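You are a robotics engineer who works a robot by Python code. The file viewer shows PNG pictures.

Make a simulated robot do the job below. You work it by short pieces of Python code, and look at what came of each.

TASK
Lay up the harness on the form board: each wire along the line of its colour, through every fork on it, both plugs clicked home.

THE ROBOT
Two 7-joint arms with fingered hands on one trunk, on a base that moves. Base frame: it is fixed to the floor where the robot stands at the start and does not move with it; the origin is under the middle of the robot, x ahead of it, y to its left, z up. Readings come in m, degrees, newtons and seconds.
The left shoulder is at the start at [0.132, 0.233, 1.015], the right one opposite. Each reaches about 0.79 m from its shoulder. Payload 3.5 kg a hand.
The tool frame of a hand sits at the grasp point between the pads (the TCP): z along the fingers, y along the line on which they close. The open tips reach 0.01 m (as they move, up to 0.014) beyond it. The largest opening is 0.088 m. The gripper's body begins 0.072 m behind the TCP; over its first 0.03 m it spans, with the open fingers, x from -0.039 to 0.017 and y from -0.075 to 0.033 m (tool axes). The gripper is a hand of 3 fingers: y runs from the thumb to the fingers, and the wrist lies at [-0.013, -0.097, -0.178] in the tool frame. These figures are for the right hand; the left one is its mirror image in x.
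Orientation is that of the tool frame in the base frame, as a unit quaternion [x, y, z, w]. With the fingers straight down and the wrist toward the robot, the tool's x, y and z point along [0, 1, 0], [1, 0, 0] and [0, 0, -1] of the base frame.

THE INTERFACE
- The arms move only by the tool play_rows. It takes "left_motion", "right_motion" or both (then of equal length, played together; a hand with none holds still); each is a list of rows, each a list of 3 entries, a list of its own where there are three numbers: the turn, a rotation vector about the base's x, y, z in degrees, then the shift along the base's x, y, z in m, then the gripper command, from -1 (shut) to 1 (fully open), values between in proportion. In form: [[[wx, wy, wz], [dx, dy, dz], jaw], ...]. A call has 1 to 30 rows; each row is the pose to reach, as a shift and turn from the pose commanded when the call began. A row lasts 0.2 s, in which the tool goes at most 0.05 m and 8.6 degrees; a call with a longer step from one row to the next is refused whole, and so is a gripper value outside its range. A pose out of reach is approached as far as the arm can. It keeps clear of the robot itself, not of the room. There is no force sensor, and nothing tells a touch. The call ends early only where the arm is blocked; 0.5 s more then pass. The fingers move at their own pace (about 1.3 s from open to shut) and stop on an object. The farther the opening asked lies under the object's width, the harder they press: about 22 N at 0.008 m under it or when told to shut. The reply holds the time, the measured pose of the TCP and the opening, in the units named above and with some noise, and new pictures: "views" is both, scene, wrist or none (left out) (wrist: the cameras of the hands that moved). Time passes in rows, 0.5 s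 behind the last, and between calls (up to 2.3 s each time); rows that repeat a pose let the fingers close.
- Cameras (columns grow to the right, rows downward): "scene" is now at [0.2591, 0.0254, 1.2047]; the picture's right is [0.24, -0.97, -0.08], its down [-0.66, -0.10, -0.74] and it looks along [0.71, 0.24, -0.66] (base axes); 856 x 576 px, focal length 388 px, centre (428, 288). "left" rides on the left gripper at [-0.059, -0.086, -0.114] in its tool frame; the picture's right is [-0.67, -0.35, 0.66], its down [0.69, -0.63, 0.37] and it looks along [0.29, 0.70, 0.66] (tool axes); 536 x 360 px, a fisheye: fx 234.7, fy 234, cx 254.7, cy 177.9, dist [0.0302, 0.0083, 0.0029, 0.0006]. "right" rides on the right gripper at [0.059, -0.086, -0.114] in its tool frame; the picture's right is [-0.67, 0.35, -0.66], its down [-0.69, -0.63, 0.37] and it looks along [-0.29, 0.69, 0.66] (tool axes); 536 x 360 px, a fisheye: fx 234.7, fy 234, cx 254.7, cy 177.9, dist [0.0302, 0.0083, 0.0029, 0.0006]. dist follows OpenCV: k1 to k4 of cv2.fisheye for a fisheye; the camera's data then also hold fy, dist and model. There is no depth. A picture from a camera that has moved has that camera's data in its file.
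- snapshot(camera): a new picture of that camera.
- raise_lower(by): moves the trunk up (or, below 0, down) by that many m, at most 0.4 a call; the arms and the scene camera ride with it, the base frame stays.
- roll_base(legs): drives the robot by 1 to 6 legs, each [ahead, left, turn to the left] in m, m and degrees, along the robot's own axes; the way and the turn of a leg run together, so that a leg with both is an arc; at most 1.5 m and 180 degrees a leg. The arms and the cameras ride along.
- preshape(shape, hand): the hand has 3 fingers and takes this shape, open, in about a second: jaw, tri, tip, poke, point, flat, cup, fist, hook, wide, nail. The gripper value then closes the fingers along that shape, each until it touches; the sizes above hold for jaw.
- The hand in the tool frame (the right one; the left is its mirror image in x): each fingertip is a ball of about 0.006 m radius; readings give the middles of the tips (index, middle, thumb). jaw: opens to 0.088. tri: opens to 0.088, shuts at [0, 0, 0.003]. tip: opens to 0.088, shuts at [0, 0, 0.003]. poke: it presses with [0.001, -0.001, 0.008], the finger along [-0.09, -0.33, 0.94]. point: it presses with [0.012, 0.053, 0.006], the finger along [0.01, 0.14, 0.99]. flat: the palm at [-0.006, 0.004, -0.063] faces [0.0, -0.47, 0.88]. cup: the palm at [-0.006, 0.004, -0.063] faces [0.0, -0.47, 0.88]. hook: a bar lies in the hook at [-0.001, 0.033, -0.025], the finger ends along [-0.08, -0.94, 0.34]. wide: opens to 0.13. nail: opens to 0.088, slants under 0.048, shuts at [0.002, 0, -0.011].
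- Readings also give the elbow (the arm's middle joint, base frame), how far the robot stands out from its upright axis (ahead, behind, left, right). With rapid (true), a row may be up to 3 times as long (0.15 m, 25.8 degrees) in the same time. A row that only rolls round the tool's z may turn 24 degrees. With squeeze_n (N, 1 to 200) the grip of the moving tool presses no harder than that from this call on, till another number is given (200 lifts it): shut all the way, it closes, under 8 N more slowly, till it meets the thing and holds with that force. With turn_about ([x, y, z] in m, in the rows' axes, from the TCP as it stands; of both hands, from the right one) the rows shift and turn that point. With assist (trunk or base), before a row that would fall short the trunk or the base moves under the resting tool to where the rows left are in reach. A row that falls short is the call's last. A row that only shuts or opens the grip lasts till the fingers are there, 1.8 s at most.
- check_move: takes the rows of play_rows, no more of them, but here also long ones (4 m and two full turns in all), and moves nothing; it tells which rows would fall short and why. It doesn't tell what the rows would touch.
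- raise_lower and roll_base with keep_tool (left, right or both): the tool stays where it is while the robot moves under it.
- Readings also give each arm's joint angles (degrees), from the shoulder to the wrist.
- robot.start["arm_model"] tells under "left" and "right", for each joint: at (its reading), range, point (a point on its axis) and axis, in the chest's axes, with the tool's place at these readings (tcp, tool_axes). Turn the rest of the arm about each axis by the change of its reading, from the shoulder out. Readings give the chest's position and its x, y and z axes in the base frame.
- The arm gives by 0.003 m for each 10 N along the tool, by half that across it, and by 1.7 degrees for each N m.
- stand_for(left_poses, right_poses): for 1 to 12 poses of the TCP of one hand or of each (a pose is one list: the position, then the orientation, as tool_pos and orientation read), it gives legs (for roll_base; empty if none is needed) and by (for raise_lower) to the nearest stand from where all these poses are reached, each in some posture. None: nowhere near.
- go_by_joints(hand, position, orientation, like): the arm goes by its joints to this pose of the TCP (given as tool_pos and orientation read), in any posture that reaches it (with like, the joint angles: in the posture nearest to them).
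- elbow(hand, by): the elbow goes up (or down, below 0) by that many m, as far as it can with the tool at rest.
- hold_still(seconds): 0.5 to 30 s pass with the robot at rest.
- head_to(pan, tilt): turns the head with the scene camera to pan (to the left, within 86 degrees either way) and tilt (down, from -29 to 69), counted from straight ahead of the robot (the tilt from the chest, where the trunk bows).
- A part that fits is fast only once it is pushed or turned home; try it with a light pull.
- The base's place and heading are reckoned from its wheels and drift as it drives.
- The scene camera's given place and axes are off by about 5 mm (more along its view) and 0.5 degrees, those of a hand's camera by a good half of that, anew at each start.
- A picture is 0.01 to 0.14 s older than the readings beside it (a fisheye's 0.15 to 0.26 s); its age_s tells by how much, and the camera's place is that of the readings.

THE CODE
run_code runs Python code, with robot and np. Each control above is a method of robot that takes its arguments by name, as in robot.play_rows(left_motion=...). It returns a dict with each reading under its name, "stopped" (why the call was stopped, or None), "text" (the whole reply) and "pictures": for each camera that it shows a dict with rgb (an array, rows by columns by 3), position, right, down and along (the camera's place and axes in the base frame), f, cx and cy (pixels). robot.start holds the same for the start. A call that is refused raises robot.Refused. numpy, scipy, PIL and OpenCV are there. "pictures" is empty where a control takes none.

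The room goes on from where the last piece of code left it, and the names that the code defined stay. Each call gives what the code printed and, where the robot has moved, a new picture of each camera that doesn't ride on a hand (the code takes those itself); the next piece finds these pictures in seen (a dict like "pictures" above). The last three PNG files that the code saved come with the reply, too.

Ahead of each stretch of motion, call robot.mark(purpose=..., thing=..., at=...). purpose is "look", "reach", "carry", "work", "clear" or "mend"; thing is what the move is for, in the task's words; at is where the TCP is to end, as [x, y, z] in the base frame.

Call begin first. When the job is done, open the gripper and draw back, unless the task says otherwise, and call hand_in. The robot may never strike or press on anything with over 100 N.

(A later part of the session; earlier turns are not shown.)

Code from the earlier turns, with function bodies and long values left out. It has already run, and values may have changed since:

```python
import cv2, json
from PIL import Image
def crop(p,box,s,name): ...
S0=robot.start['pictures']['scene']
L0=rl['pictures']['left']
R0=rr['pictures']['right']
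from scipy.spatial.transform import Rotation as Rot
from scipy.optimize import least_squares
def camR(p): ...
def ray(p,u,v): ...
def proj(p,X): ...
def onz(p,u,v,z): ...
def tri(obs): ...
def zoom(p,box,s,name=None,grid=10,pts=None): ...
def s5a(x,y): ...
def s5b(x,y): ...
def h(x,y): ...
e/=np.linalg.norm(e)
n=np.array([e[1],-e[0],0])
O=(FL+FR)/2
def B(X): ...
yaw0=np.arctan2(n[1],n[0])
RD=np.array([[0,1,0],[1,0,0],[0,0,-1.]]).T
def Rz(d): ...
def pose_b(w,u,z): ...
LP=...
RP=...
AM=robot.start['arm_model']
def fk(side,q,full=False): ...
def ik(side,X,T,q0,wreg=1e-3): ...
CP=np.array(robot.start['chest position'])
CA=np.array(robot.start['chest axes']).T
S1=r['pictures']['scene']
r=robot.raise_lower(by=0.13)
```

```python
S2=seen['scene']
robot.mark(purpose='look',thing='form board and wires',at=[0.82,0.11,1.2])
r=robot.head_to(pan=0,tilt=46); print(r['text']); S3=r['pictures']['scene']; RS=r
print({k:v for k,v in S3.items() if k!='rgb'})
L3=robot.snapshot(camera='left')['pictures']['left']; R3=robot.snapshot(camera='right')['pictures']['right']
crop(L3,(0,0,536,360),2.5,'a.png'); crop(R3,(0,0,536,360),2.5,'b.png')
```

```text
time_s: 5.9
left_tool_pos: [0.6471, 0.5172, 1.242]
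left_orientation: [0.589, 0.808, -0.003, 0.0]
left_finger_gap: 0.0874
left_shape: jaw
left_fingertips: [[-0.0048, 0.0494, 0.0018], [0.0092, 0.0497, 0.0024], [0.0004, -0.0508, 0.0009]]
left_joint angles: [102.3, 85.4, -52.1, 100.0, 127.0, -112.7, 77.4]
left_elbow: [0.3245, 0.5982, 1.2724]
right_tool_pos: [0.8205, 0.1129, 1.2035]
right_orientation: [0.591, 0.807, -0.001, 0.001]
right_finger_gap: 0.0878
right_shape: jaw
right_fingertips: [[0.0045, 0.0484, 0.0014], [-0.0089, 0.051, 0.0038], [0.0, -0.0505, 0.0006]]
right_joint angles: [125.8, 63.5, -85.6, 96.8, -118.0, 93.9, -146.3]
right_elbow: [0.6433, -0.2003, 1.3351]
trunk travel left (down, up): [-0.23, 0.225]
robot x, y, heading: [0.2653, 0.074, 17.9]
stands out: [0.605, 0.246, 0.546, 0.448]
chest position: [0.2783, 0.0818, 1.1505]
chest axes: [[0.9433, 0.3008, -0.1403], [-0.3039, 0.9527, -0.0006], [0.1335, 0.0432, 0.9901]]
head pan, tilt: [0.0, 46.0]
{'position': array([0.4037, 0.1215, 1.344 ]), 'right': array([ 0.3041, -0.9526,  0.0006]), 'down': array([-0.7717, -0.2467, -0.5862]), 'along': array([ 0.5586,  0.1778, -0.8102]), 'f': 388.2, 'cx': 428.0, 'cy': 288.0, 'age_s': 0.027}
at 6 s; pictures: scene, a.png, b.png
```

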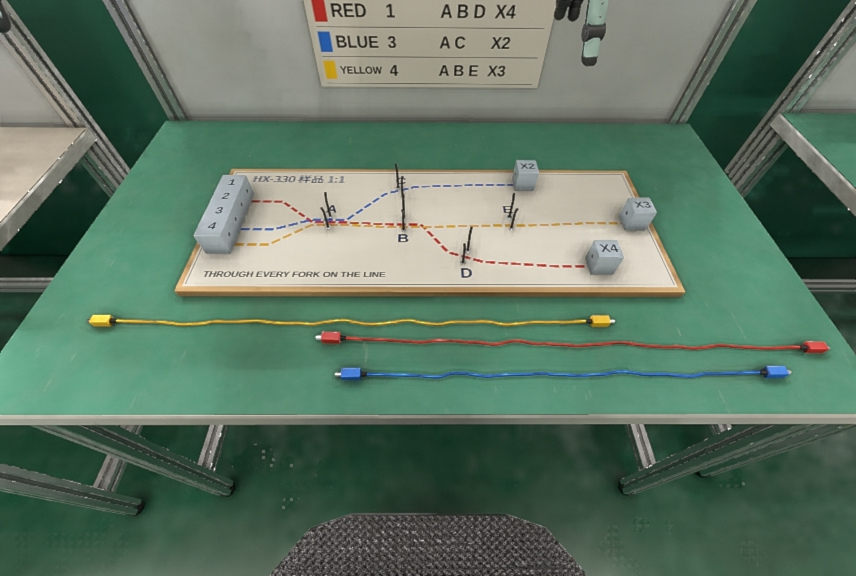

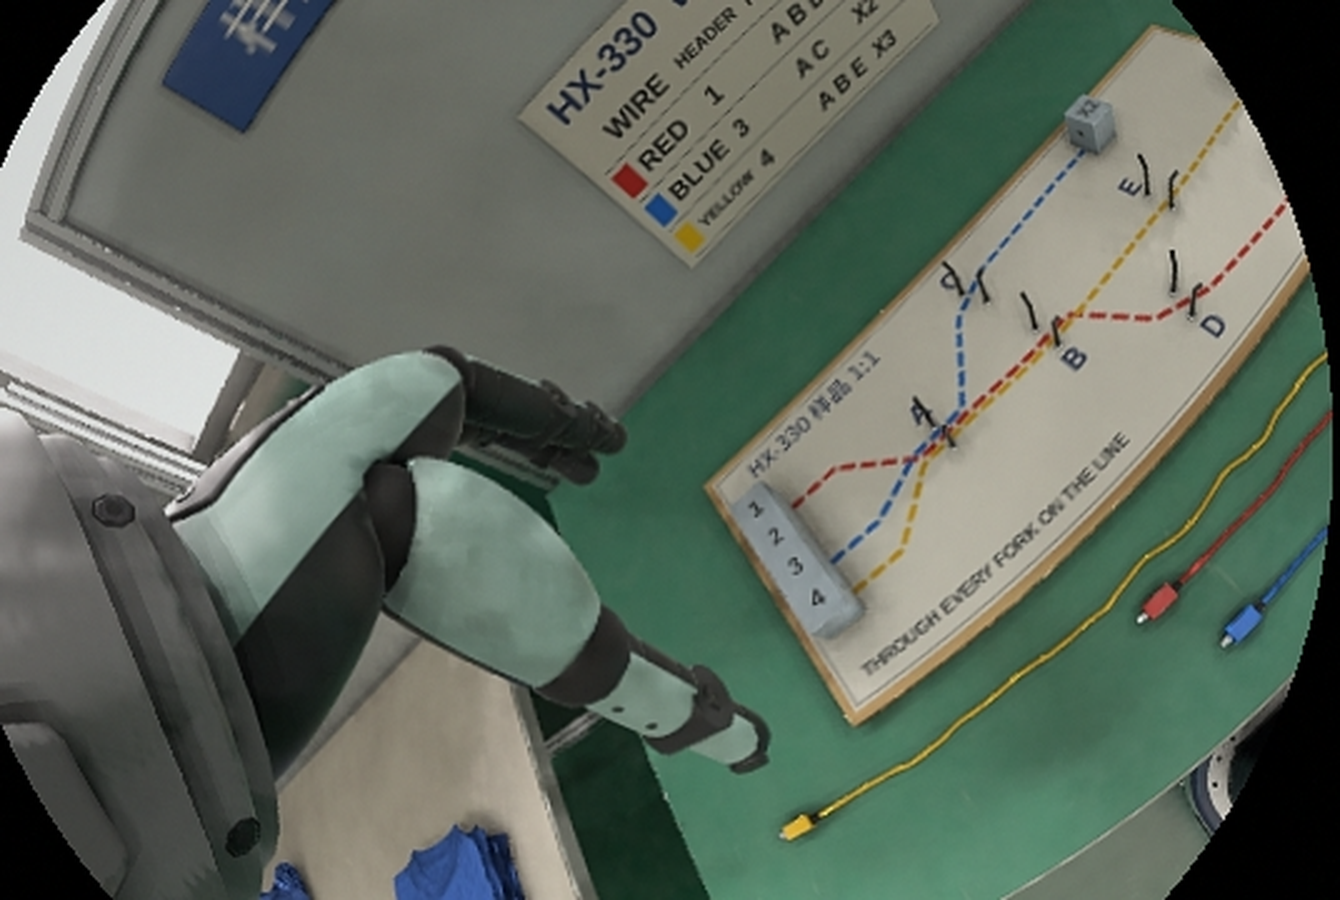

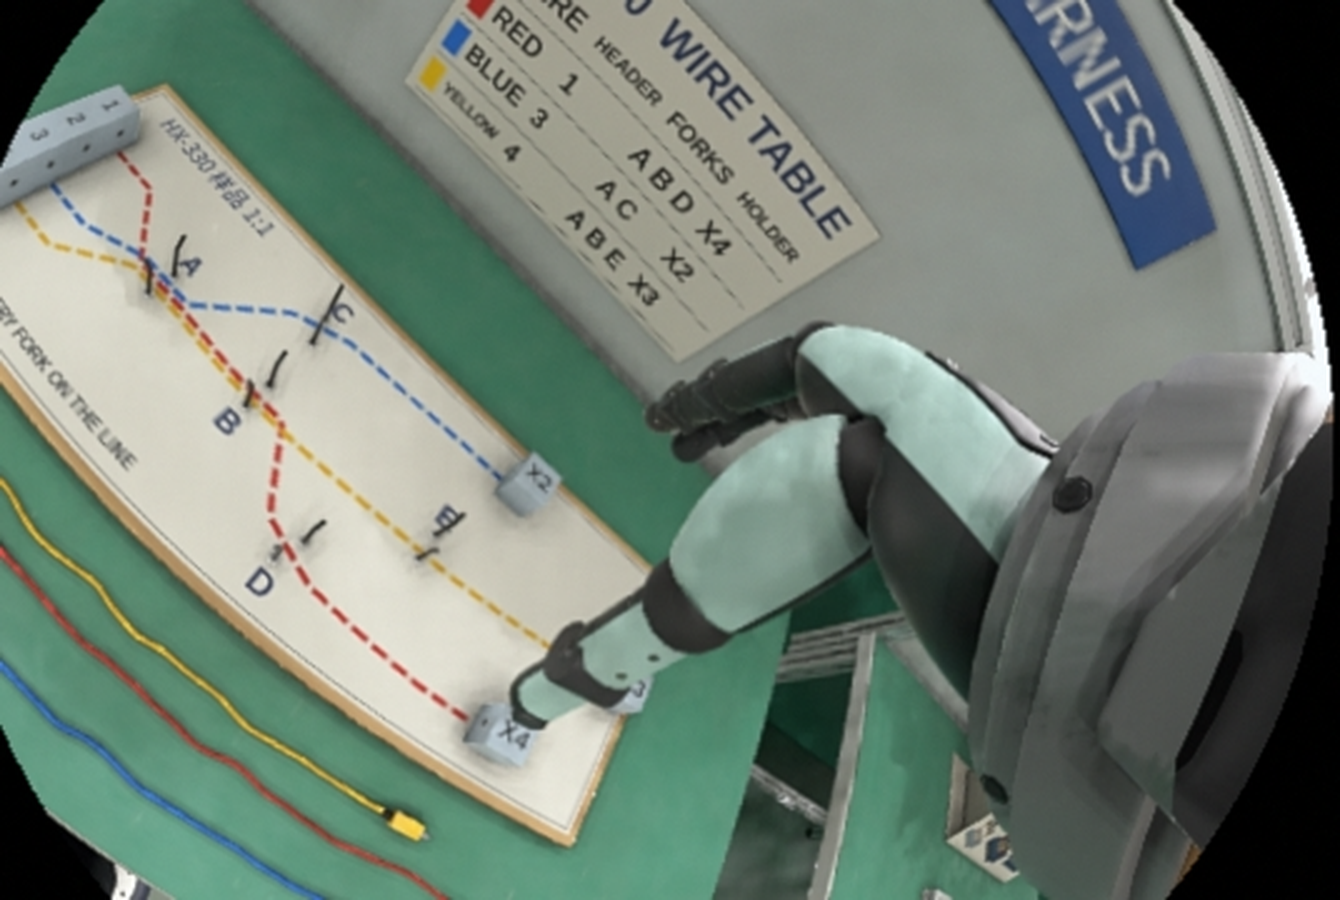

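```python
# work frame: x away from the robot along the board, y left; origin = middle of the board's front edge (z as base)
RW=np.array([n,e,[0,0,1.]]).T; OW=np.array([O[0],O[1],0.])
def toW(X): return (np.array(X,float)-OW)@RW
def frW(X): return np.array(X,float)@RW.T+OW
def camW(p,name):
    q=dict(p); q['position']=toW(p['position']); q['name']=name
    for k in ('right','down','along'): q[k]=np.array(p[k])@RW
    U,_,Vt=np.linalg.svd(camR(q)); M=U@Vt; q['right'],q['down'],q['along']=M.T
    return q
V={'S0':camW(S0,'scene'),'L0':camW(L0,'left'),'R0':camW(R0,'right'),'S1':camW(S1,'scene'),'S2':camW(S2,'scene'),'S3':camW(S3,'scene'),'L3':camW(L3,'left'),'R3':camW(R3,'right')}
def ortho(p,z,xr=(-0.2,0.35),yr=(-0.62,0.56),res=0.001):
    xs=np.arange(xr[1],xr[0],-res); ys=np.arange(yr[1],yr[0],-res)
    G=np.stack(np.meshgrid(xs,ys,indexing='ij'),-1).reshape(-1,2); G=np.c_[G,np.full(len(G),z)]
    uv=proj(p,G).astype(np.float32).reshape(len(xs),len(ys),2)
    c=((G-p['position'])@p['along']).reshape(len(xs),len(ys)); uv[c<0.01]=-10
    return cv2.remap(p['rgb'],uv[...,0],uv[...,1],cv2.INTER_CUBIC)
ims=[ortho(V[k],0.833,(-0.02,0.33),(-0.44,0.44),0.0012) for k in V]
Image.fromarray(np.hstack([np.vstack(ims[:4]),np.vstack(ims[4:])])).save('a.png')
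zoom(S3,(170,150,430,305),5.5,'b.png'); zoom(S3,(430,150,690,305),5.5,'c.png')
```

```text
at 6 s; pictures: a.png, b.png, c.png
```

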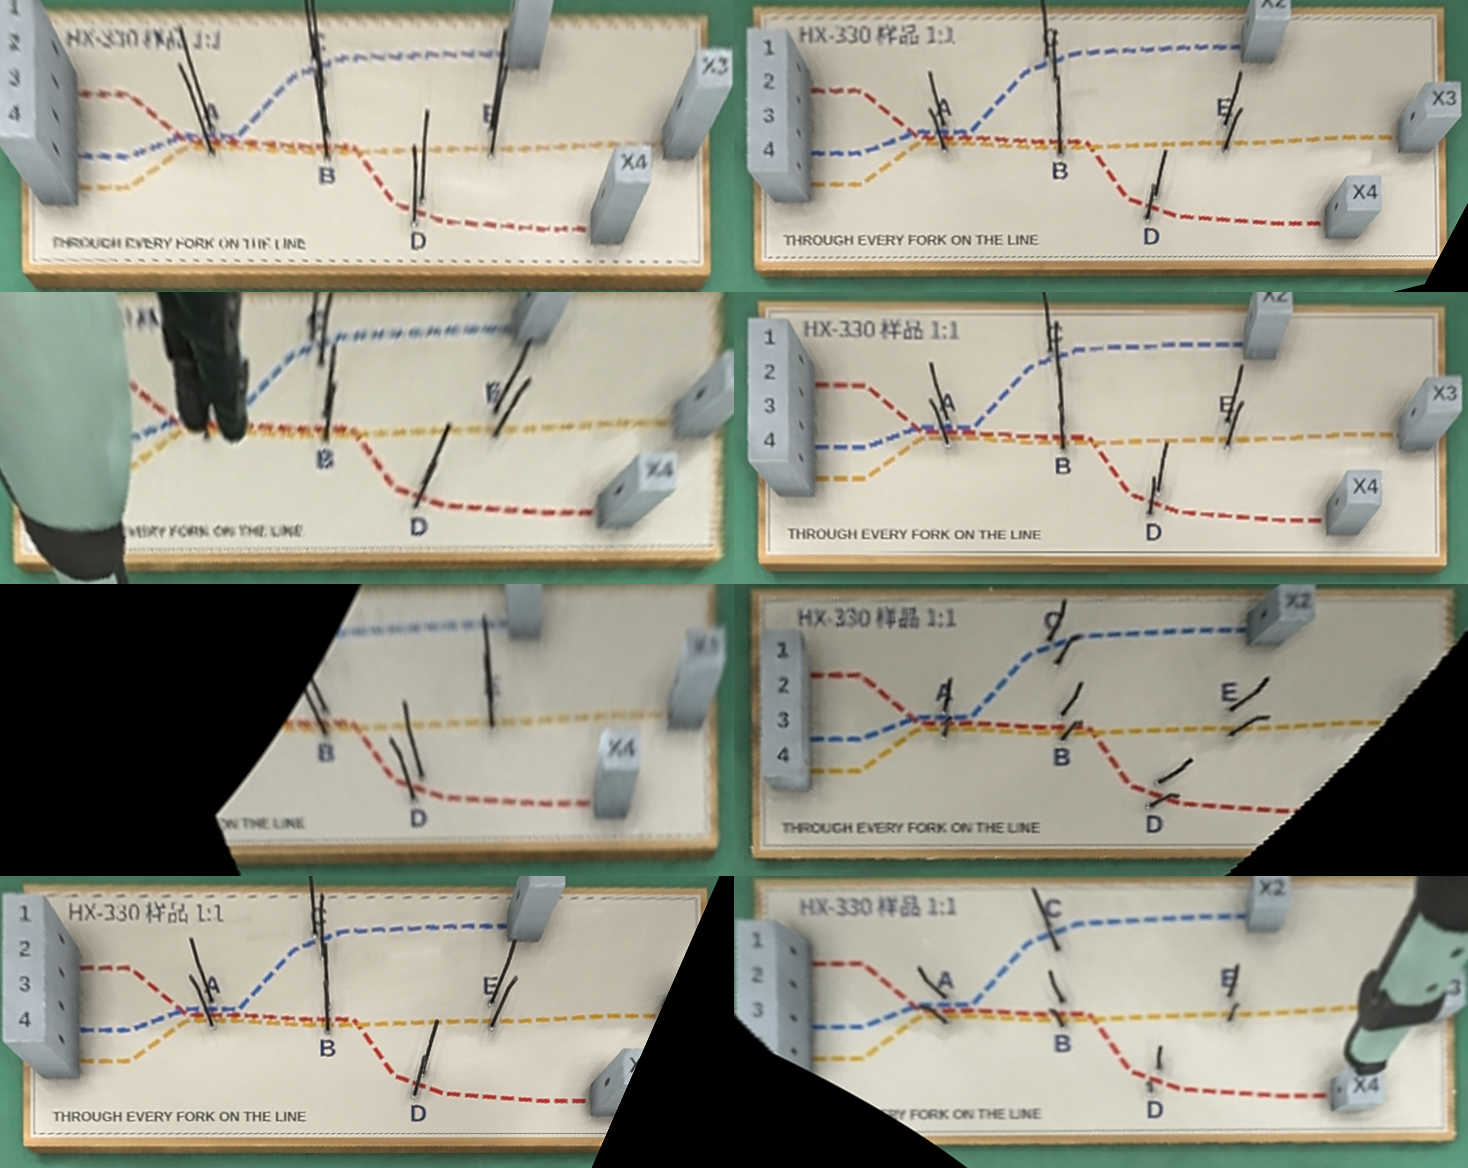

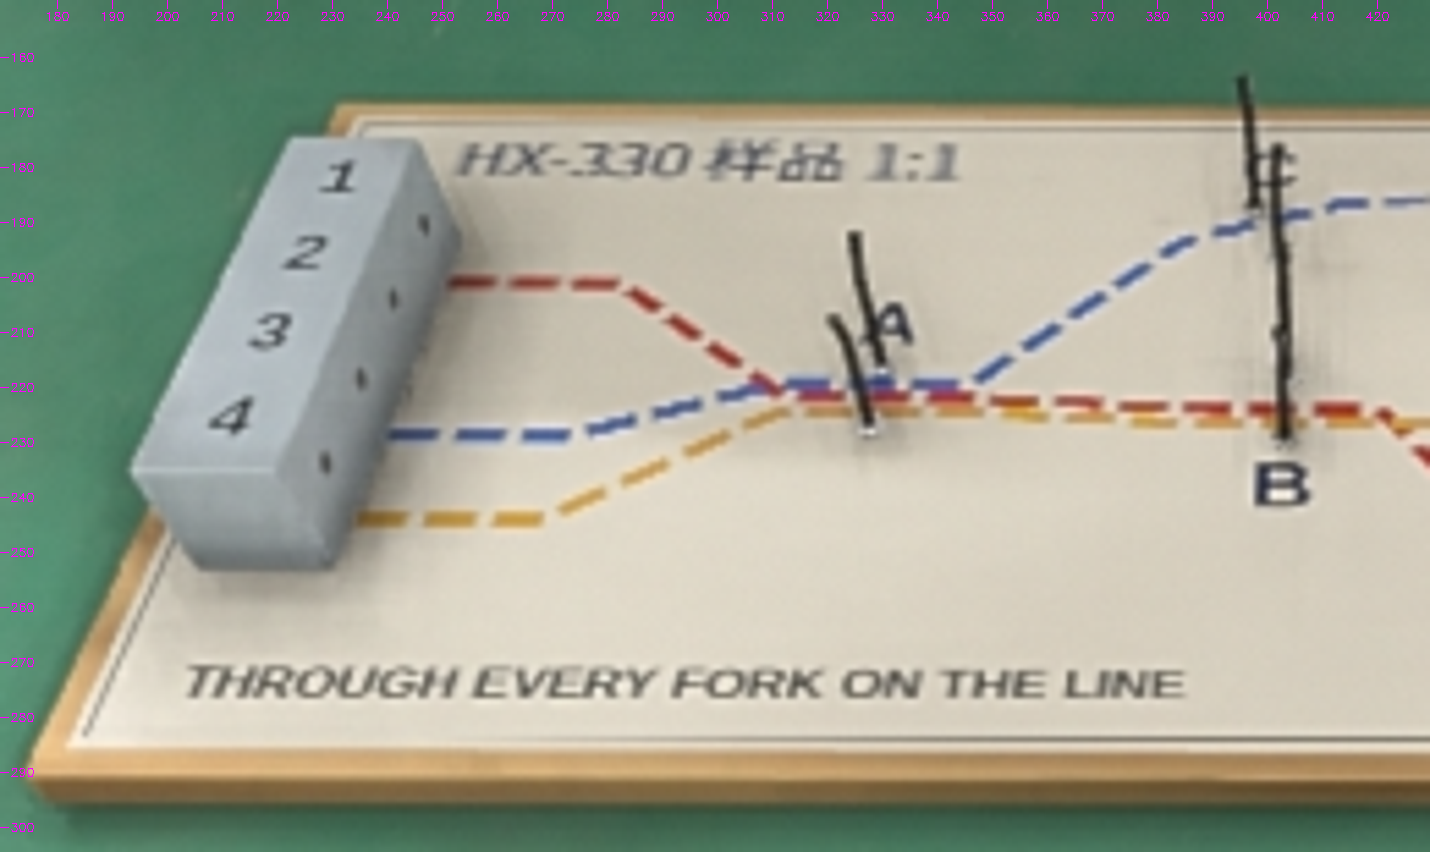

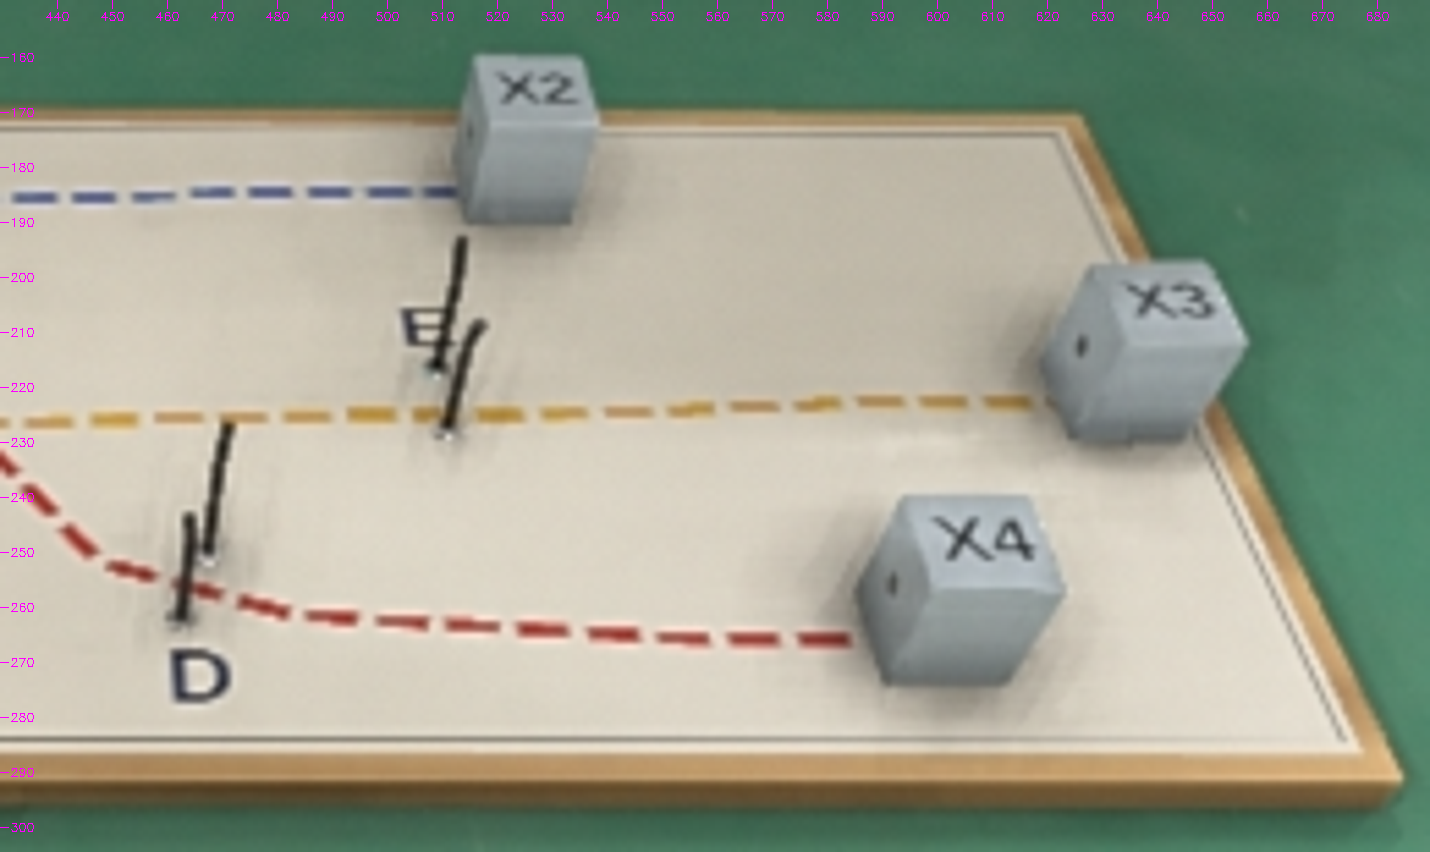

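```python
def meas(r,s):
    return toW(r[s+'_tool_pos']), RW.T@Rot.from_quat(r[s+'_orientation']).as_matrix()
CMD={s:meas(RS,s) for s in ('left','right')}
def row(s,X,T,jaw,base=None):
    X0,T0=base or CMD[s]
    return [list(map(float,RW@Rot.from_matrix(T@T0.T).as_rotvec(degrees=True))),list(map(float,RW@(np.array(X)-X0))),float(jaw)]
print(CMD, toW([0.2653,0.074,0]))
for s,PP in (('left',LP),('right',RP)):
    for a in PP:
        r=robot.check_move(**{s+'_motion':[row(s,np.array(a)+[0,0,0.1],RD,1),row(s,a,RD,1)]}); print(s,a,r['text'])
```

```text
{'left': (array([-0.0069,  0.3035,  1.242 ]), array([[-0.0009,  1.    , -0.0048],
       [ 1.    ,  0.0009, -0.0035],
       [-0.0035, -0.0048, -1.    ]])), 'right': (array([ 0.0349, -0.1344,  1.2035]), array([[ 0.0035,  1.    , -0.0004],
       [ 1.    , -0.0035, -0.0028],
       [-0.0028, -0.0004, -1.    ]]))} [-0.5057 -0.002   0.    ]
left (-0.051, 0.508, 0.83) every row is in reach
left fingertips at the last pose, as now bent (base frame): [[0.589, 0.708, 0.83], [0.586, 0.721, 0.829], [0.494, 0.682, 0.831]]
left (-0.079, 0.149, 0.83) every row is in reach
left fingertips at the last pose, as now bent (base frame): [[0.672, 0.357, 0.83], [0.669, 0.371, 0.829], [0.576, 0.332, 0.831]]
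left (-0.1375, 0.11, 0.83) every row is in reach
left fingertips at the last pose, as now bent (base frame): [[0.628, 0.302, 0.83], [0.625, 0.316, 0.829], [0.533, 0.277, 0.831]]
left (0.208, 0.325, 0.863) every row is in reach
left fingertips at the last pose, as now bent (base frame): [[0.892, 0.612, 0.863], [0.889, 0.626, 0.862], [0.796, 0.587, 0.864]]
left (0.098, 0.325, 0.863) every row is in reach
left fingertips at the last pose, as now bent (base frame): [[0.787, 0.579, 0.863], [0.784, 0.592, 0.862], [0.691, 0.553, 0.864]]
left (0.16, 0.34, 1.05) every row is in reach
left fingertips at the last pose, as now bent (base frame): [[0.842, 0.612, 1.05], [0.838, 0.626, 1.049], [0.746, 0.587, 1.051]]
right (-0.053, -0.264, 0.83) right hand would fall short: row 2 (row 2: joint 5 at its end (1 is at the shoulder); short by 0.026 m and 0.0 degrees; another posture of the arm reaches the last pose; with assist the robot looks for a place from which the rows are in reach)
right fingertips at the last pose, as now bent (base frame): [[0.82, -0.018, 0.83], [0.826, -0.031, 0.829], [0.728, -0.053, 0.831]]
right (-0.097, -0.569, 0.83) right hand would fall short: row 1, 2 (row 1: joint 7 at its end (1 is at the shoulder); short by 0.096 m and 0.0 degrees; another posture of the arm reaches the last pose; with assist the robot looks for a place from which the rows are in reach)
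right fingertips at the last pose, as now bent (base frame): [[0.872, -0.322, 0.83], [0.877, -0.335, 0.829], [0.779, -0.357, 0.831]]
right (-0.135, -0.49, 0.83) every row is in reach
right fingertips at the last pose, as now bent (base frame): [[0.811, -0.258, 0.83], [0.817, -0.271, 0.829], [0.719, -0.293, 0.831]]
right (0.256, -0.15, 0.863) right hand would fall short: row 1, 2 (row 1: joint 7 at its end (1 is at the shoulder); short by 0.012 m and 0.0 degrees; the last pose is in reach with the trunk moved by -0.15 m; with assist the robot looks for a place from which the rows are in reach)
right fingertips at the last pose, as now bent (base frame): [[1.08, 0.185, 0.863], [1.085, 0.172, 0.862], [0.987, 0.15, 0.864]]
right (0.15, -0.335, 0.863) every row is in reach
right fingertips at the last pose, as now bent (base frame): [[1.035, -0.024, 0.863], [1.041, -0.037, 0.862], [0.943, -0.059, 0.864]]
right (0.049, -0.25, 0.863) every row is in reach
right fingertips at the last pose, as now bent (base frame): [[0.913, 0.026, 0.863], [0.919, 0.013, 0.862], [0.821, -0.009, 0.864]]
right (0.16, -0.35, 1.05) right hand would fall short: row 1, 2 (row 1: joint 7 at its end (1 is at the shoulder); short by 0.041 m and 0.0 degrees; another posture of the arm reaches the last pose; with assist the robot looks for a place from which the rows are in reach)
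right fingertips at the last pose, as now bent (base frame): [[1.049, -0.035, 1.05], [1.055, -0.048, 1.049], [0.957, -0.07, 1.051]]
right (0.36, -0.15, 0.98) right hand would fall short: row 1, 2 (row 1: joint 7 at its end (1 is at the shoulder); short by 0.154 m and 0.0 degrees; no clear posture reaches the last pose from here; it does with the base 0.2 m ahead and 0.0 to the left; with assist the robot looks for a place from which the rows are in reach)
right fingertips at the last pose, as now bent (base frame): [[1.179, 0.217, 0.98], [1.184, 0.204, 0.979], [1.086, 0.182, 0.981]]
at 6 s; pictures: scene
```

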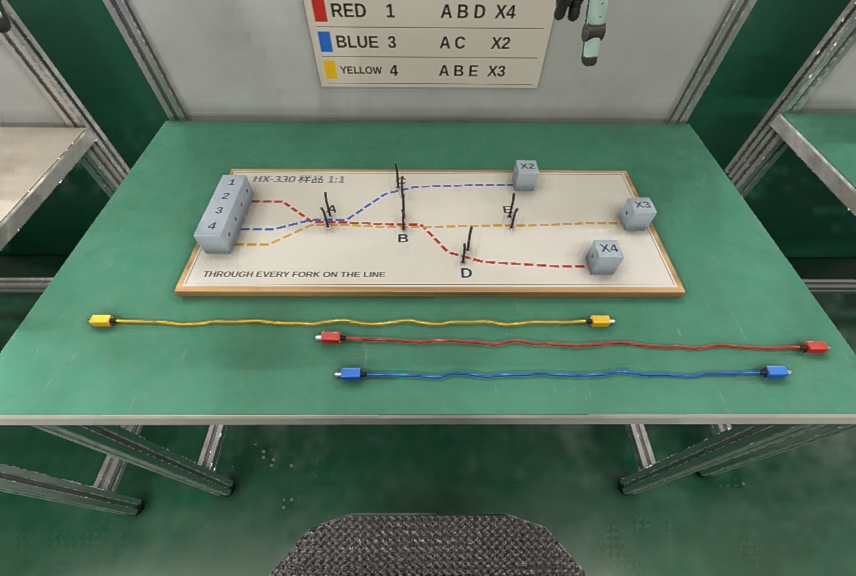

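```python
def chest(r): return toW(r['chest position']), RW.T@np.array(r['chest axes']).T
CP,CA=chest(RS); print(CP,CA)
def ikW(side,X,T,q0,cp=None,ca=None,wreg=1e-3):
    cp=CP if cp is None else cp; ca=CA if ca is None else ca
    return ik(side,ca.T@(np.array(X)-cp),ca.T@T,np.array(q0,float),wreg)
def elbowW(side,q): return CP+CA@fk(side,q,True)[2][3]
def margin(side,q):
    rg=np.array(AM[side]['range']); return np.min(np.minimum(q-rg[:,0],rg[:,1]-q))
rng=np.random.default_rng(0)
for a in [RP[0],RP[1],RP[4]]:
    sols=[]
    for i in range(25):
        rg=np.array(AM['right']['range']); q0=rng.uniform(rg[:,0],rg[:,1]); q0[:4]=[rng.uniform(20,110),rng.uniform(30,100),rng.uniform(-90,-20),100]
        q,err=ikW('right',a,RD,q0)
        if err<5e-4: sols.append(q)
    print(a)
    for q in sorted(sols,key=lambda q:(np.sign(q[5]),elbowW('right',q)[2])): print('  ',np.round(q),np.round(elbowW('right',q),2),round(margin('right',q)))
```

```text
[-0.491   0.0015  1.1505] [[ 0.9901  0.0013  0.1403]
 [-0.0014  1.      0.0004]
 [-0.1403 -0.0006  0.9901]]
(-0.053, -0.264, 0.83)
   [ 27.  63. -36. 123.  54. -83.  82.] [-0.34 -0.49  1.02] 21
   [ 31.  67. -41. 123.  54. -80.  85.] [-0.33 -0.5   1.03] 21
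   [ 49.  76. -65. 124.  50. -70.  97.] [-0.3 -0.5  1.1] 20
   [ 52.  76. -69. 124.  50. -69.  98.] [-0.3  -0.5   1.11] 20
   [ 54.  77. -71. 124.  49. -68.  99.] [-0.3  -0.5   1.11] 20
   [ 55.  77. -72. 124.  49. -68.  99.] [-0.29 -0.5   1.11] 20
   [ 62.  78. -81. 124.  47. -65. 103.] [-0.29 -0.5   1.13] 20
   [ 64.  78. -84. 124.  47. -65. 104.] [-0.28 -0.5   1.14] 20
   [ 67.  78. -87. 124.  46. -64. 105.] [-0.28 -0.49  1.14] 20
   [ 68.  78. -88. 124.  46. -64. 106.] [-0.28 -0.49  1.15] 20
   [ 76.  78. -98. 124.  44. -61. 110.] [-0.27 -0.49  1.16] 20
   [ 77.  78. -99. 124.  43. -61. 111.] [-0.27 -0.49  1.17] 20
   [  79.   78. -102.  124.   43.  -60.  112.] [-0.26 -0.48  1.17] 20
   [  99.   72. -128.  124.   35.  -53.  127.] [-0.23 -0.45  1.22] 19
   [ 15.   4.  10. 122. 149. 113. 140.] [-0.39 -0.26  0.85] 15
   [ 21. -17.  25. 123. 137. 112. 118.] [-0.37 -0.16  0.87] 6
(-0.097, -0.569, 0.83)
   [  35.   17.   71.   93.   58. -125.  -15.] [-0.29 -0.33  0.9 ] 39
   [  6.  40.  36.  91.  79. -94.   3.] [-0.43 -0.44  0.92] 53
   [-11.  80.   2.  90.  95. -43.   6.] [-0.46 -0.54  1.09] 54
   [-10.  87.  -6.  90.  99. -34.   4.] [-0.45 -0.54  1.12] 54
   [ 15. 102. -47.  92. 119. -15. -11.] [-0.41 -0.54  1.19] 45
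   [ 18. 102. -51.  92. 120. -14. -12.] [-0.41 -0.54  1.19] 44
   [ 28. 103. -63.  92. 126. -13. -17.] [-0.41 -0.53  1.2 ] 38
   [ 39. 104. -75.  93. 131. -11. -23.] [-0.4  -0.53  1.2 ] 33
   [ 48. 104. -86.  93. 136. -10. -28.] [-0.4  -0.53  1.2 ] 28
   [  67.  104. -107.   93.  150.   -8.  -42.] [-0.39 -0.53  1.21] 14
   [  95.  101. -139.   92. -163.   -7.  -86.] [-0.37 -0.52  1.23] 1
   [  95.  101. -139.   92. -163.   -7.  -86.] [-0.37 -0.52  1.23] 1
   [ 27.  20.  62.  92. 163. 120.  90.] [-0.33 -0.36  0.89] 1
   [ 27.  20.  62.  92. 163. 120.  90.] [-0.33 -0.36  0.89] 1
   [   3.   44.   32.   91. -151.   88.  133.] [-0.44 -0.46  0.94] 13
   [  -1.   52.   26.   91. -140.   78.  141.] [-0.46 -0.48  0.97] 24
   [ 33. 103. -69.  93. -58.  12. 154.] [-0.4  -0.53  1.2 ] 18
   [ 42. 104. -79.  93. -53.  11. 150.] [-0.4  -0.53  1.2 ] 22
   [  94.  101. -139.   92.   13.    7.   91.] [-0.37 -0.52  1.23] 8
   [ 100.   99. -146.   91.   27.    8.   77.] [-0.36 -0.52  1.23] 1
   [ 100.   99. -146.   91.   27.    8.   77.] [-0.36 -0.52  1.23] 1
   [ 100.   99. -146.   91.   27.    8.   77.] [-0.36 -0.52  1.23] 1
(0.15, -0.335, 0.863)
   [ 48.  31.  -3.  69.  52. -85.  30.] [-0.23 -0.36  0.97] 54
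   [ 55.  50. -36.  69.  69. -68.  42.] [-0.23 -0.42  1.04] 67
   [ 56.  51. -39.  69.  70. -67.  43.] [-0.22 -0.42  1.04] 67
   [ 56.  52. -40.  69.  70. -66.  43.] [-0.22 -0.42  1.05] 67
   [ 58.  54. -46.  69.  72. -63.  44.] [-0.22 -0.43  1.06] 67
   [ 60.  55. -50.  69.  74. -61.  45.] [-0.22 -0.43  1.07] 67
   [ 64.  58. -58.  70.  76. -57.  47.] [-0.22 -0.43  1.09] 68
   [ 67.  59. -64.  70.  78. -54.  47.] [-0.22 -0.43  1.1 ] 68
   [ 76.  61. -81.  70.  82. -45.  49.] [-0.21 -0.43  1.13] 66
   [ 76.  61. -81.  70.  82. -45.  49.] [-0.21 -0.43  1.13] 66
   [ 81.  61. -91.  70.  85. -41.  50.] [-0.2  -0.43  1.15] 56
   [  88.   61. -104.   70.   89.  -34.   51.] [-0.19 -0.42  1.17] 43
   [ 107.   49. -146.   69.  123.  -10.   33.] [-0.16 -0.35  1.23] 1
   [ 50.  17.  19.  69. 163.  91. 143.] [-0.22 -0.3   0.96] 1
   [ 50.  17.  19.  69. 163.  91. 143.] [-0.22 -0.3   0.96] 1
   [  72.   60.  -74.   70. -125.   49. -157.] [-0.21 -0.43  1.12] 15
   [  82.   61.  -92.   70. -115.   40. -150.] [-0.2  -0.43  1.15] 22
   [  88.   61. -103.   70. -109.   34. -147.] [-0.19 -0.42  1.17] 25
   [  94.   59. -114.   70. -102.   28. -144.] [-0.19 -0.41  1.19] 28
   [  99.   56. -126.   69.  -93.   22. -141.] [-0.18 -0.39  1.2 ] 21
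   [ 100.   56. -127.   69.  -92.   21. -141.] [-0.18 -0.39  1.21] 20
at 6 s; pictures: none, as the robot has not moved
```

```python
qL=[60,70,-60,100,65,-65,70]
for dx in (0,0.05,0.07):
    print('dx',dx)
    for side,PP in (('left',LP),('right',RP[:-1]+[(0.256,-0.13,0.95),(0.30,-0.15,0.92)])):
        for a in PP:
            q,err=ikW(side,a,RD,qL,cp=CP+[dx,0,0]); print('  ',side,a,np.round(q),round(err,4),round(margin(side,q)),np.round(elbowW(side,q)+[dx,0,0],2))
```

```text
dx 0
   left (-0.051, 0.508, 0.83) [ 42.  98. -69.  98.  79. -20.  34.] 0.0 46 [-0.38  0.53  1.18]
   left (-0.079, 0.149, 0.83) [  50.   55.  -64.  128.   55. -101.  114.] 0.0 16 [-0.25  0.44  1.03]
   left (-0.1375, 0.11, 0.83) [  45.   45.  -65.  136.   57. -121.  126.] 0.0 8 [-0.26  0.41  0.98]
   left (0.208, 0.325, 0.863) [ 71.  43. -54.  43.  80. -56.  30.] 0.0 41 [-0.17  0.37  1.08]
   left (0.098, 0.325, 0.863) [ 60.  66. -60.  88.  71. -59.  60.] 0.0 56 [-0.25  0.47  1.1 ]
   left (0.16, 0.34, 1.05) [ 80.  63. -51.  70.  94. -82.  47.] 0.0 68 [-0.21  0.43  1.17]
   right (-0.053, -0.264, 0.83) [ 45.  74. -60. 124.  51. -72.  94.] 0.0 20 [-0.31 -0.5   1.09]
   right (-0.097, -0.569, 0.83) [  2.  98. -30.  91. 111. -20.  -4.] 0.0001 49 [-0.43 -0.54  1.17]
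   right (-0.135, -0.49, 0.83) [ 36. 109. -75. 114.  28. -13.  82.] 0.0 30 [-0.42 -0.53  1.23]
   right (0.256, -0.15, 0.863) [ 87.  15. -75.  11.  89. -46.  32.] 0.0156 9 [-0.14 -0.2   1.1 ]
   right (0.15, -0.335, 0.863) [ 64.  58. -58.  70.  76. -57.  46.] 0.0 68 [-0.22 -0.43  1.09]
   right (0.049, -0.25, 0.863) [ 59.  65. -61. 104.  64. -71.  82.] 0.0 40 [-0.25 -0.46  1.09]
   right (0.16, -0.35, 1.05) [ 79.  63. -51.  68.  94. -81.  45.] 0.0 66 [-0.21 -0.43  1.17]
   right (0.256, -0.13, 0.95) [ 94.  15. -67.  11.  87. -58.  35.] 0.0083 9 [-0.14 -0.19  1.14]
   right (0.3, -0.15, 0.92) [ 91.  16. -72.  11.  88. -47.  31.] 0.0426 9 [-0.14 -0.2   1.12]
dx 0.05
   left (-0.051, 0.508, 0.83) [ 40. 105. -75. 106.  58. -13.  52.] 0.0 38 [-0.35  0.53  1.21]
   left (-0.079, 0.149, 0.83) [  45.   55.  -64.  137.   53. -110.  120.] 0.0 7 [-0.22  0.45  1.01]
   left (-0.1375, 0.11, 0.83) [  29.   38.  -58.  143.   52. -134.  122.] 0.0 1 [-0.27  0.39  0.92]
   left (0.208, 0.325, 0.863) [ 65.  56. -58.  68.  76. -58.  47.] 0.0 66 [-0.16  0.43  1.08]
   left (0.098, 0.325, 0.863) [ 55.  74. -60. 101.  67. -59.  69.] 0.0 43 [-0.23  0.49  1.11]
   left (0.16, 0.34, 1.05) [ 76.  73. -52.  86.  96. -81.  56.] 0.0 58 [-0.19  0.47  1.18]
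   right (-0.053, -0.264, 0.83) [ 39.  79. -59. 134.  47. -75. 101.] 0.0 10 [-0.28 -0.52  1.09]
   right (-0.097, -0.569, 0.83) [ 41. 110. -85. 100.   4.   6.  96.] 0.0002 37 [-0.37 -0.53  1.23]
   right (-0.135, -0.49, 0.83) [  60.  115. -107.  121.   -7.  -12.  112.] 0.0001 23 [-0.39 -0.52  1.24]
   right (0.256, -0.15, 0.863) [ 77.  29. -62.  47.  68. -62.  57.] 0.0 45 [-0.1  -0.29  1.08]
   right (0.15, -0.335, 0.863) [ 60.  67. -60.  86.  72. -57.  58.] 0.0 58 [-0.2  -0.47  1.1 ]
   right (0.049, -0.25, 0.863) [ 55.  70. -60. 116.  61. -74.  89.] 0.0 28 [-0.22 -0.48  1.1 ]
   right (0.16, -0.35, 1.05) [ 76.  74. -52.  85.  96. -80.  53.] 0.0 59 [-0.2  -0.47  1.17]
   right (0.256, -0.13, 0.95) [ 84.  32. -60.  53.  75. -75.  62.] 0.0 51 [-0.09 -0.29  1.12]
   right (0.3, -0.15, 0.92) [ 91.  16. -61.  12.  82. -56.  32.] 0.0038 10 [-0.09 -0.2   1.13]
dx 0.07
   left (-0.051, 0.508, 0.83) [ 37. 108. -75. 110.  45. -10.  65.] 0.0 34 [-0.34  0.53  1.22]
   left (-0.079, 0.149, 0.83) [  41.   54.  -64.  140.   53. -114.  122.] 0.0 4 [-0.21  0.45  1.  ]
   left (-0.1375, 0.11, 0.83) [ -18.  -13.  -32.  143.    3. -105.   37.] 0.0004 1 [-0.48  0.16  0.87]
   left (0.208, 0.325, 0.863) [ 63.  59. -59.  75.  74. -58.  52.] 0.0 69 [-0.15  0.44  1.09]
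   left (0.098, 0.325, 0.863) [ 54.  77. -60. 106.  65. -60.  73.] 0.0 38 [-0.22  0.5   1.12]
   left (0.16, 0.34, 1.05) [ 75.  77. -53.  92.  96. -81.  58.] 0.0 52 [-0.19  0.48  1.18]
   right (-0.053, -0.264, 0.83) [ 37.  81. -59. 137.  44. -76. 104.] 0.0 7 [-0.27 -0.52  1.1 ]
   right (-0.097, -0.569, 0.83) [ 34. 112. -81. 103.  36.   7.  63.] 0.0 35 [-0.36 -0.53  1.24]
   right (-0.135, -0.49, 0.83) [  94.  121. -140.  121.   11.  -12.   86.] 0.0001 7 [-0.41 -0.52  1.23]
   right (0.256, -0.15, 0.863) [ 75.  34. -63.  58.  67. -66.  64.] 0.0 56 [-0.08 -0.31  1.08]
   right (0.15, -0.335, 0.863) [ 58.  70. -60.  92.  70. -58.  61.] 0.0 52 [-0.19 -0.48  1.1 ]
   right (0.049, -0.25, 0.863) [ 53.  72. -60. 121.  60. -75.  92.] 0.0 23 [-0.21 -0.49  1.1 ]
   right (0.16, -0.35, 1.05) [ 74.  77. -52.  91.  97. -80.  56.] 0.0 53 [-0.19 -0.48  1.18]
   right (0.256, -0.13, 0.95) [ 83.  36. -61.  62.  75. -78.  68.] 0.0 59 [-0.07 -0.31  1.12]
   right (0.3, -0.15, 0.92) [ 84.  26. -58.  37.  74. -66.  49.] 0.0 35 [-0.07 -0.26  1.11]
at 6 s; pictures: none, as the robot has not moved
```

```python
CAL={'scene':np.zeros(6),'left':np.zeros(6),'right':np.zeros(6)}
DV={}  # per-view small corrections
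ST0=np.zeros(3); ZB=0.833
def corr(p,c=None,dv=None,st=None):
    c=CAL[p['name']] if c is None else c
    R=camR(p); pos=p['position']+R@c[:3]; R=R@Rot.from_rotvec(c[3:]).as_matrix()
    if dv is not None:
        pos=pos+dv[:3]; R=Rot.from_rotvec(dv[3:]).as_matrix()@R
    if st is not None:
        Q=Rot.from_rotvec([0,0,st[2]]).as_matrix(); pos=Q@pos+[st[0],st[1],0]; R=Q@R
    q=dict(p); q['position']=pos; q['right'],q['down'],q['along']=R.T; return q
def C(k): return corr(V[k],dv=DV.get(k),st=ST0 if k in('S0','L0','R0') else None)
XR=(-0.02,0.33); YR=(-0.44,0.44); RES=0.0005
REF=ortho(C('S3'),ZB,XR,YR,RES)
im=REF.copy()
def o2w(c,r_): return XR[1]-r_*RES, YR[1]-c*RES
def w2o(x,y): return (YR[1]-y)/RES,(XR[1]-x)/RES
LM={}
for i,(x,y) in enumerate([(0.039,0.36),(0.039,0.31),(0.039,0.26),(0.039,0.21),(0.039,0.16),(0.039,0.11),(0.039,0.08),(0.112,0.047),(0.040,-0.063),(0.284,0.335),(0.284,0.29),(0.284,0.245),(0.284,0.20),(0.218,0.285),(0.106,0.28),(0.145,0.28),(0.165,0.225),(0.168,0.15),(0.24,0.09),(0.155,0.01),(0.09,-0.03),(0.065,-0.11),(0.058,-0.2),(0.262,-0.06),(0.153,-0.07),(0.157,-0.25),(0.02,0.39),(0.02,-0.395),(0.295,-0.39),(0.262,0.02)]):
    LM['b%d'%i]=np.array([x,y,ZB]); c,r_=w2o(x,y); cv2.rectangle(im,(int(c-36),int(r_-30)),(int(c+36),int(r_+30)),(255,0,255),1); cv2.putText(im,str(i),(int(c-36),int(r_-32)),0,0.5,(255,0,255),1)
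Image.fromarray(im).save('a.png')
```

```text
at 6 s; pictures: a.png
```

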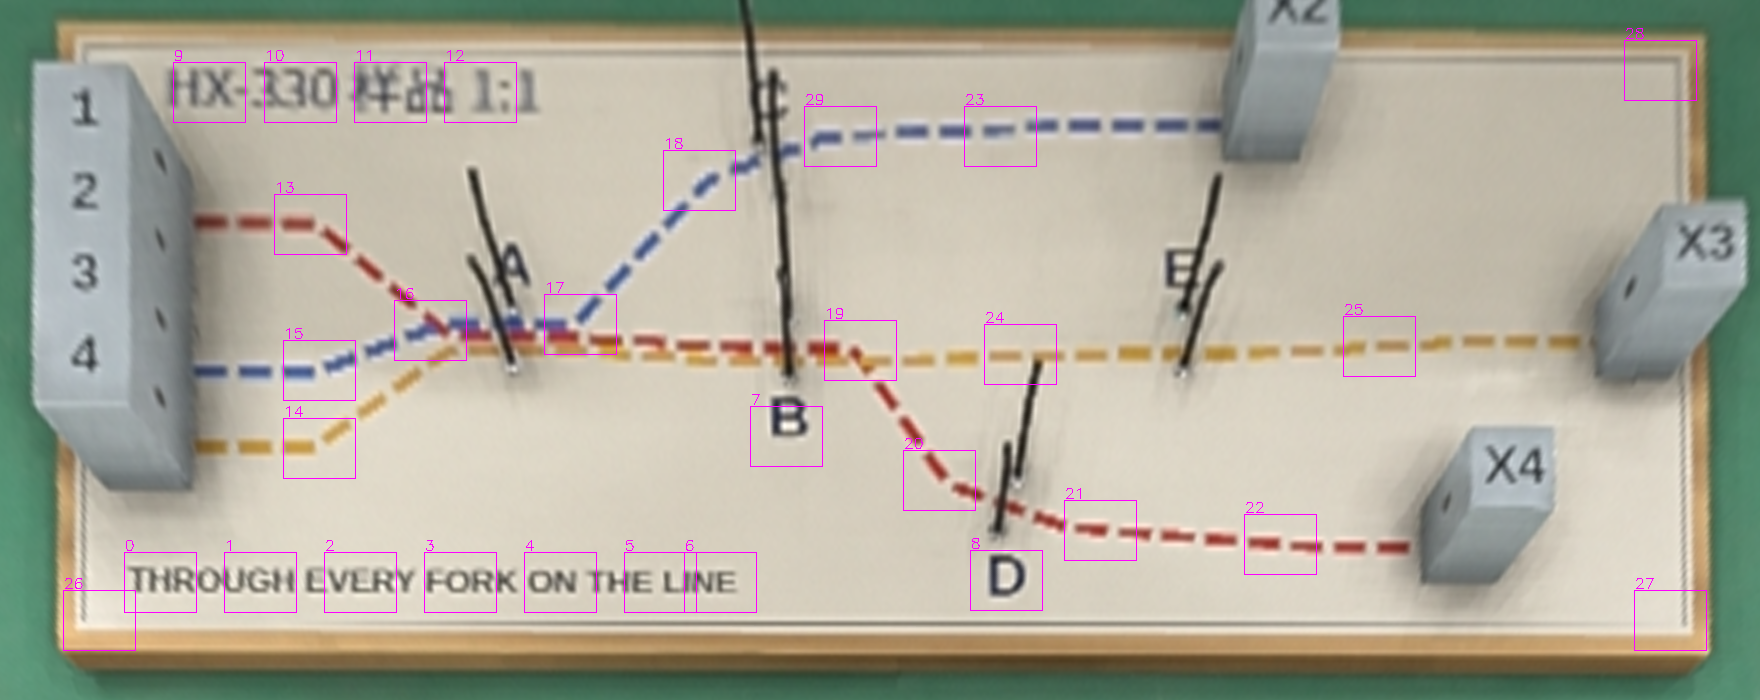

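```python
LM['b7'][:2]=[0.119,0.046]; LM['b26'][:2]=[0.024,0.392]; LM['b27'][:2]=[0.022,-0.39]; LM['b28'][:2]=[0.293,-0.39]
def patch(p,X,hx,hy,res=0.0005):
    xs=X[0]-np.arange(-hx,hx+1)*res; ys=X[1]-np.arange(-hy,hy+1)*res
    G=np.stack(np.meshgrid(xs,ys,indexing='ij'),-1).reshape(-1,2); G=np.c_[G,np.full(len(G),X[2])]
    uv=proj(p,G).astype(np.float32).reshape(len(xs),len(ys),2)
    H,W_=p['rgb'].shape[:2]
    ok=uv[...,0].min()>1 and uv[...,1].min()>1 and uv[...,0].max()<W_-2 and uv[...,1].max()<H-2 and ((G-p['position'])@p['along']).min()>0.01
    g=cv2.remap(p['rgb'],uv[...,0],uv[...,1],cv2.INTER_CUBIC).astype(np.float32)
    return g,ok
def feat(g):
    g=cv2.GaussianBlur(g,(0,0),1.5); l=np.log(g+10); return (l-cv2.GaussianBlur(l,(0,0),12)).astype(np.float32)
OBS={}  # (view,lm)->(u,v,sigma)
for l,X in LM.items(): OBS[('S3',l)]=(*proj(C('S3'),X),0.2)
def match(k,search=20,thr=0.75,ref='S3'):
    p=C(k); pr=C(ref); cnt=0
    for l,X in LM.items():
        if l[0]!='b': continue
        Xr=onz(pr,*OBS[(ref,l)][:2],ZB)
        t,_=patch(pr,Xr,26+10,34+10); t=feat(t)[10:-10,10:-10]
        OBS.pop((k,l),None)
        _,ok=patch(p,X,26,34)
        if not ok: continue
        g,_=patch(p,X,26+search+10,34+search+10); g=feat(g)[10:-10,10:-10]
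        m=cv2.matchTemplate(g,t,cv2.TM_CCOEFF_NORMED); _,mx,_,(cx,cy)=cv2.minMaxLoc(m)
        if mx<thr or not(0<cx<2*search and 0<cy<2*search): continue
        sx=0.5*(m[cy,cx-1]-m[cy,cx+1])/(m[cy,cx-1]-2*mx+m[cy,cx+1]); sy=0.5*(m[cy-1,cx]-m[cy+1,cx])/(m[cy-1,cx]-2*mx+m[cy+1,cx])
        Y=X-np.array([cy+sy-search,cx+sx-search,0])*0.0005
        d=np.linalg.norm(Y-p['position']); OBS[(k,l)]=(*proj(p,Y),max(0.3,0.0004*p['f']/d)); cnt+=1
    return cnt
from scipy.sparse import lil_matrix
def BA(verbose=True,sp=0.0005,sr=0.0012):
    global ZB,ST0
    views=sorted({k for k,l in OBS}); lms=sorted({l for k,l in OBS}); cams=['scene','left','right']
    idx={}; x0=[]
    def add(key,v): idx[key]=slice(len(x0),len(x0)+len(v)); x0.extend(v)
    for c in cams: add(c,CAL[c])
    add('st',ST0); add('zb',[ZB])
    for k in views: add(('v',k),DV.get(k,np.zeros(6)))
    for l in lms: add(('l',l),LM[l][:2] if l[0]=='b' else LM[l])
    x0=np.array(x0,float)
    byv={k:[l for l in lms if (k,l) in OBS] for k in views}; oa={k:np.array([OBS[(k,l)] for l in byv[k]]) for k in views}
    def getl(x,l): v=x[idx[('l',l)]]; return np.r_[v,x[idx['zb']]] if l[0]=='b' else v
    def f(x,det=False):
        out=[];D={}
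        P={l:getl(x,l) for l in lms}
        for k in views:
            p=corr(V[k],x[idx[V[k]['name']]],x[idx[('v',k)]],x[idx['st']] if k in('S0','L0','R0') else None)
            d=np.atleast_2d(proj(p,[P[l] for l in byv[k]]))-oa[k][:,:2]; D[k]=d
            z=(d/oa[k][:,2:3]).ravel(); out.append(np.sign(z)*np.sqrt(2*4*(np.sqrt(1+z*z/4)-1)))
            out.append(x[idx[('v',k)]]/np.array([sp]*3+[sr]*3))
        for c in cams:
            s=1 if c=='scene' else 0.6
            out.append(x[idx[c]]/(s*np.array([.004,.004,.007,.008,.008,.008])))
        out.append(x[idx['st']]/[.01,.01,.02])
        out.append(EXTRA(x,idx,P))
        return D if det else np.concatenate(out)
    s=least_squares(f,x0,x_scale=0.001,method='trf',max_nfev=15); x=s.x
    for c in cams: CAL[c]=x[idx[c]].copy()
    ST0=x[idx['st']].copy(); ZB=float(x[idx['zb']][0])
    for k in views: DV[k]=x[idx[('v',k)]].copy()
    for l in lms: LM[l]=getl(x,l).copy()
    if verbose:
        cov=np.linalg.inv(s.jac.T@s.jac); sd=np.sqrt(np.diag(cov))
        for c in cams: print(c,np.round(CAL[c][:3]*1000,1),np.round(np.degrees(CAL[c][3:]),2),'sd',np.round(sd[idx[c]][:3]*1000,1))
        print('st',ST0,'ZB',round(ZB,4),round(sd[idx['zb']][0],4))
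        D=f(x,True)
        for k in views: print(k,len(byv[k]),'rms',round(float(np.sqrt((D[k]**2).mean())),2),'max',round(float(np.abs(D[k]).max()),1),byv[k][np.abs(D[k]).max(1).argmax()],np.round(DV[k][:3]*1000,1),np.round(np.degrees(DV[k][3:]),2))
def EXTRA(x,idx,P): return np.zeros(1)
for it in range(2):
    print({k:match(k,search=20 if it==0 else 8) for k in V if k!='S3'}); BA(it==1)
```

```text
{'S0': 24, 'L0': 9, 'R0': 8, 'S1': 28, 'S2': 28, 'L3': 26, 'R3': 18}
{'S0': 26, 'L0': 12, 'R0': 9, 'S1': 28, 'S2': 28, 'L3': 26, 'R3': 22}
scene [-3.4  1.4 -8.2] [ 0.27  0.28 -0.35] sd [1.7 1.4 1.8]
left [ 1.2 -1.8  4.3] [-0.13  0.18 -0.15] sd [1.5 1.7 2. ]
right [-0.4  2.  -3.7] [-0.13 -0.1   0.08] sd [1.9 1.6 2. ]
st [ 0.0003 -0.0028 -0.004 ] ZB 0.8345 0.0024
L0 12 rms 0.08 max 0.1 b18 [-0.1  0.  -0.2] [ 0.03  0.04 -0.  ]
L3 26 rms 0.06 max 0.2 b19 [ 0.2 -0.1  0.2] [-0.02 -0.04  0.01]
R0 9 rms 0.11 max 0.3 b20 [-0.1 -0.2  0.1] [-0.01 -0.01 -0.02]
R3 22 rms 0.05 max 0.1 b6 [-0.   0.1 -0.1] [0.01 0.02 0.01]
S0 26 rms 0.09 max 0.3 b26 [0.2 0.1 0.1] [-0.    0.01  0.02]
S1 28 rms 0.3 max 2.2 b24 [-0.   0.1 -0. ] [ 0.01  0.   -0.  ]
S2 28 rms 0.05 max 0.2 b26 [ 0.  -0.1 -0.2] [ 0.01  0.02 -0.02]
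S3 30 rms 0.21 max 1.6 b24 [-0.1 -0.1  0.3] [-0.02 -0.02  0.01]
at 6 s; pictures: none, as the robot has not moved
```

```python
for k in list(OBS):
    if k[1]=='b24': OBS.pop(k)
LM.pop('b24')
def tile(items,name,cols=3,half=20,s=11):
    ims=[];info=[]
    for it in items:
        k,X=it[:2]; p=C(k) if isinstance(k,str) else k; u,v=proj(p,X); x0=int(round(u))-half; y0=int(round(v))-half
        pts=proj(p,it[2]) if len(it)>2 else None
        im=zoom(p,(x0,y0,x0+2*half,y0+2*half),s,None,grid=5 if half<=20 else 10,pts=pts); cv2.putText(im,k if isinstance(k,str) else '',(40,45),0,0.7,(255,255,255),2); ims.append(im); info.append((k if isinstance(k,str) else '',x0,y0))
    while len(ims)%cols: ims.append(np.zeros_like(ims[0]))
    Image.fromarray(np.vstack([np.hstack(ims[i:i+cols]) for i in range(0,len(ims),cols)])).save(name)
    def px(i,X,Y):
        w=2*half*s; return info[i][1]+(X-(i%cols)*w)/s-.5, info[i][2]+(Y-(i//cols)*w)/s-.5
    return px
p=C('S3')
PL={k:onz(p,*uv,0.828) for k,uv in {'yL':(101,320),'yR':(600,321),'rL':(331,337),'rR':(816,347),'bL':(350,373),'bR':(776,372)}.items()}
print(PL)
pa=tile([('S3',PL[k]) for k in ('yL','rL','bL','yR','rR','bR')],'a.png')
pb=tile([('L3',PL['yL']),('L3',PL['rL']),('L3',PL['bL']),('R3',PL['yR']),('R0',PL['yR']),('S1',PL['rL'])],'b.png')
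```

```text
{'yL': array([-0.0492,  0.5098,  0.828 ]), 'yR': array([-0.0461, -0.2709,  0.828 ]), 'rL': array([-0.0771,  0.1478,  0.828 ]), 'rR': array([-0.09  , -0.5874,  0.828 ]), 'bL': array([-0.1355,  0.1119,  0.828 ]), 'bR': array([-0.1309, -0.5048,  0.828 ])}
at 6 s; pictures: a.png, b.png
```

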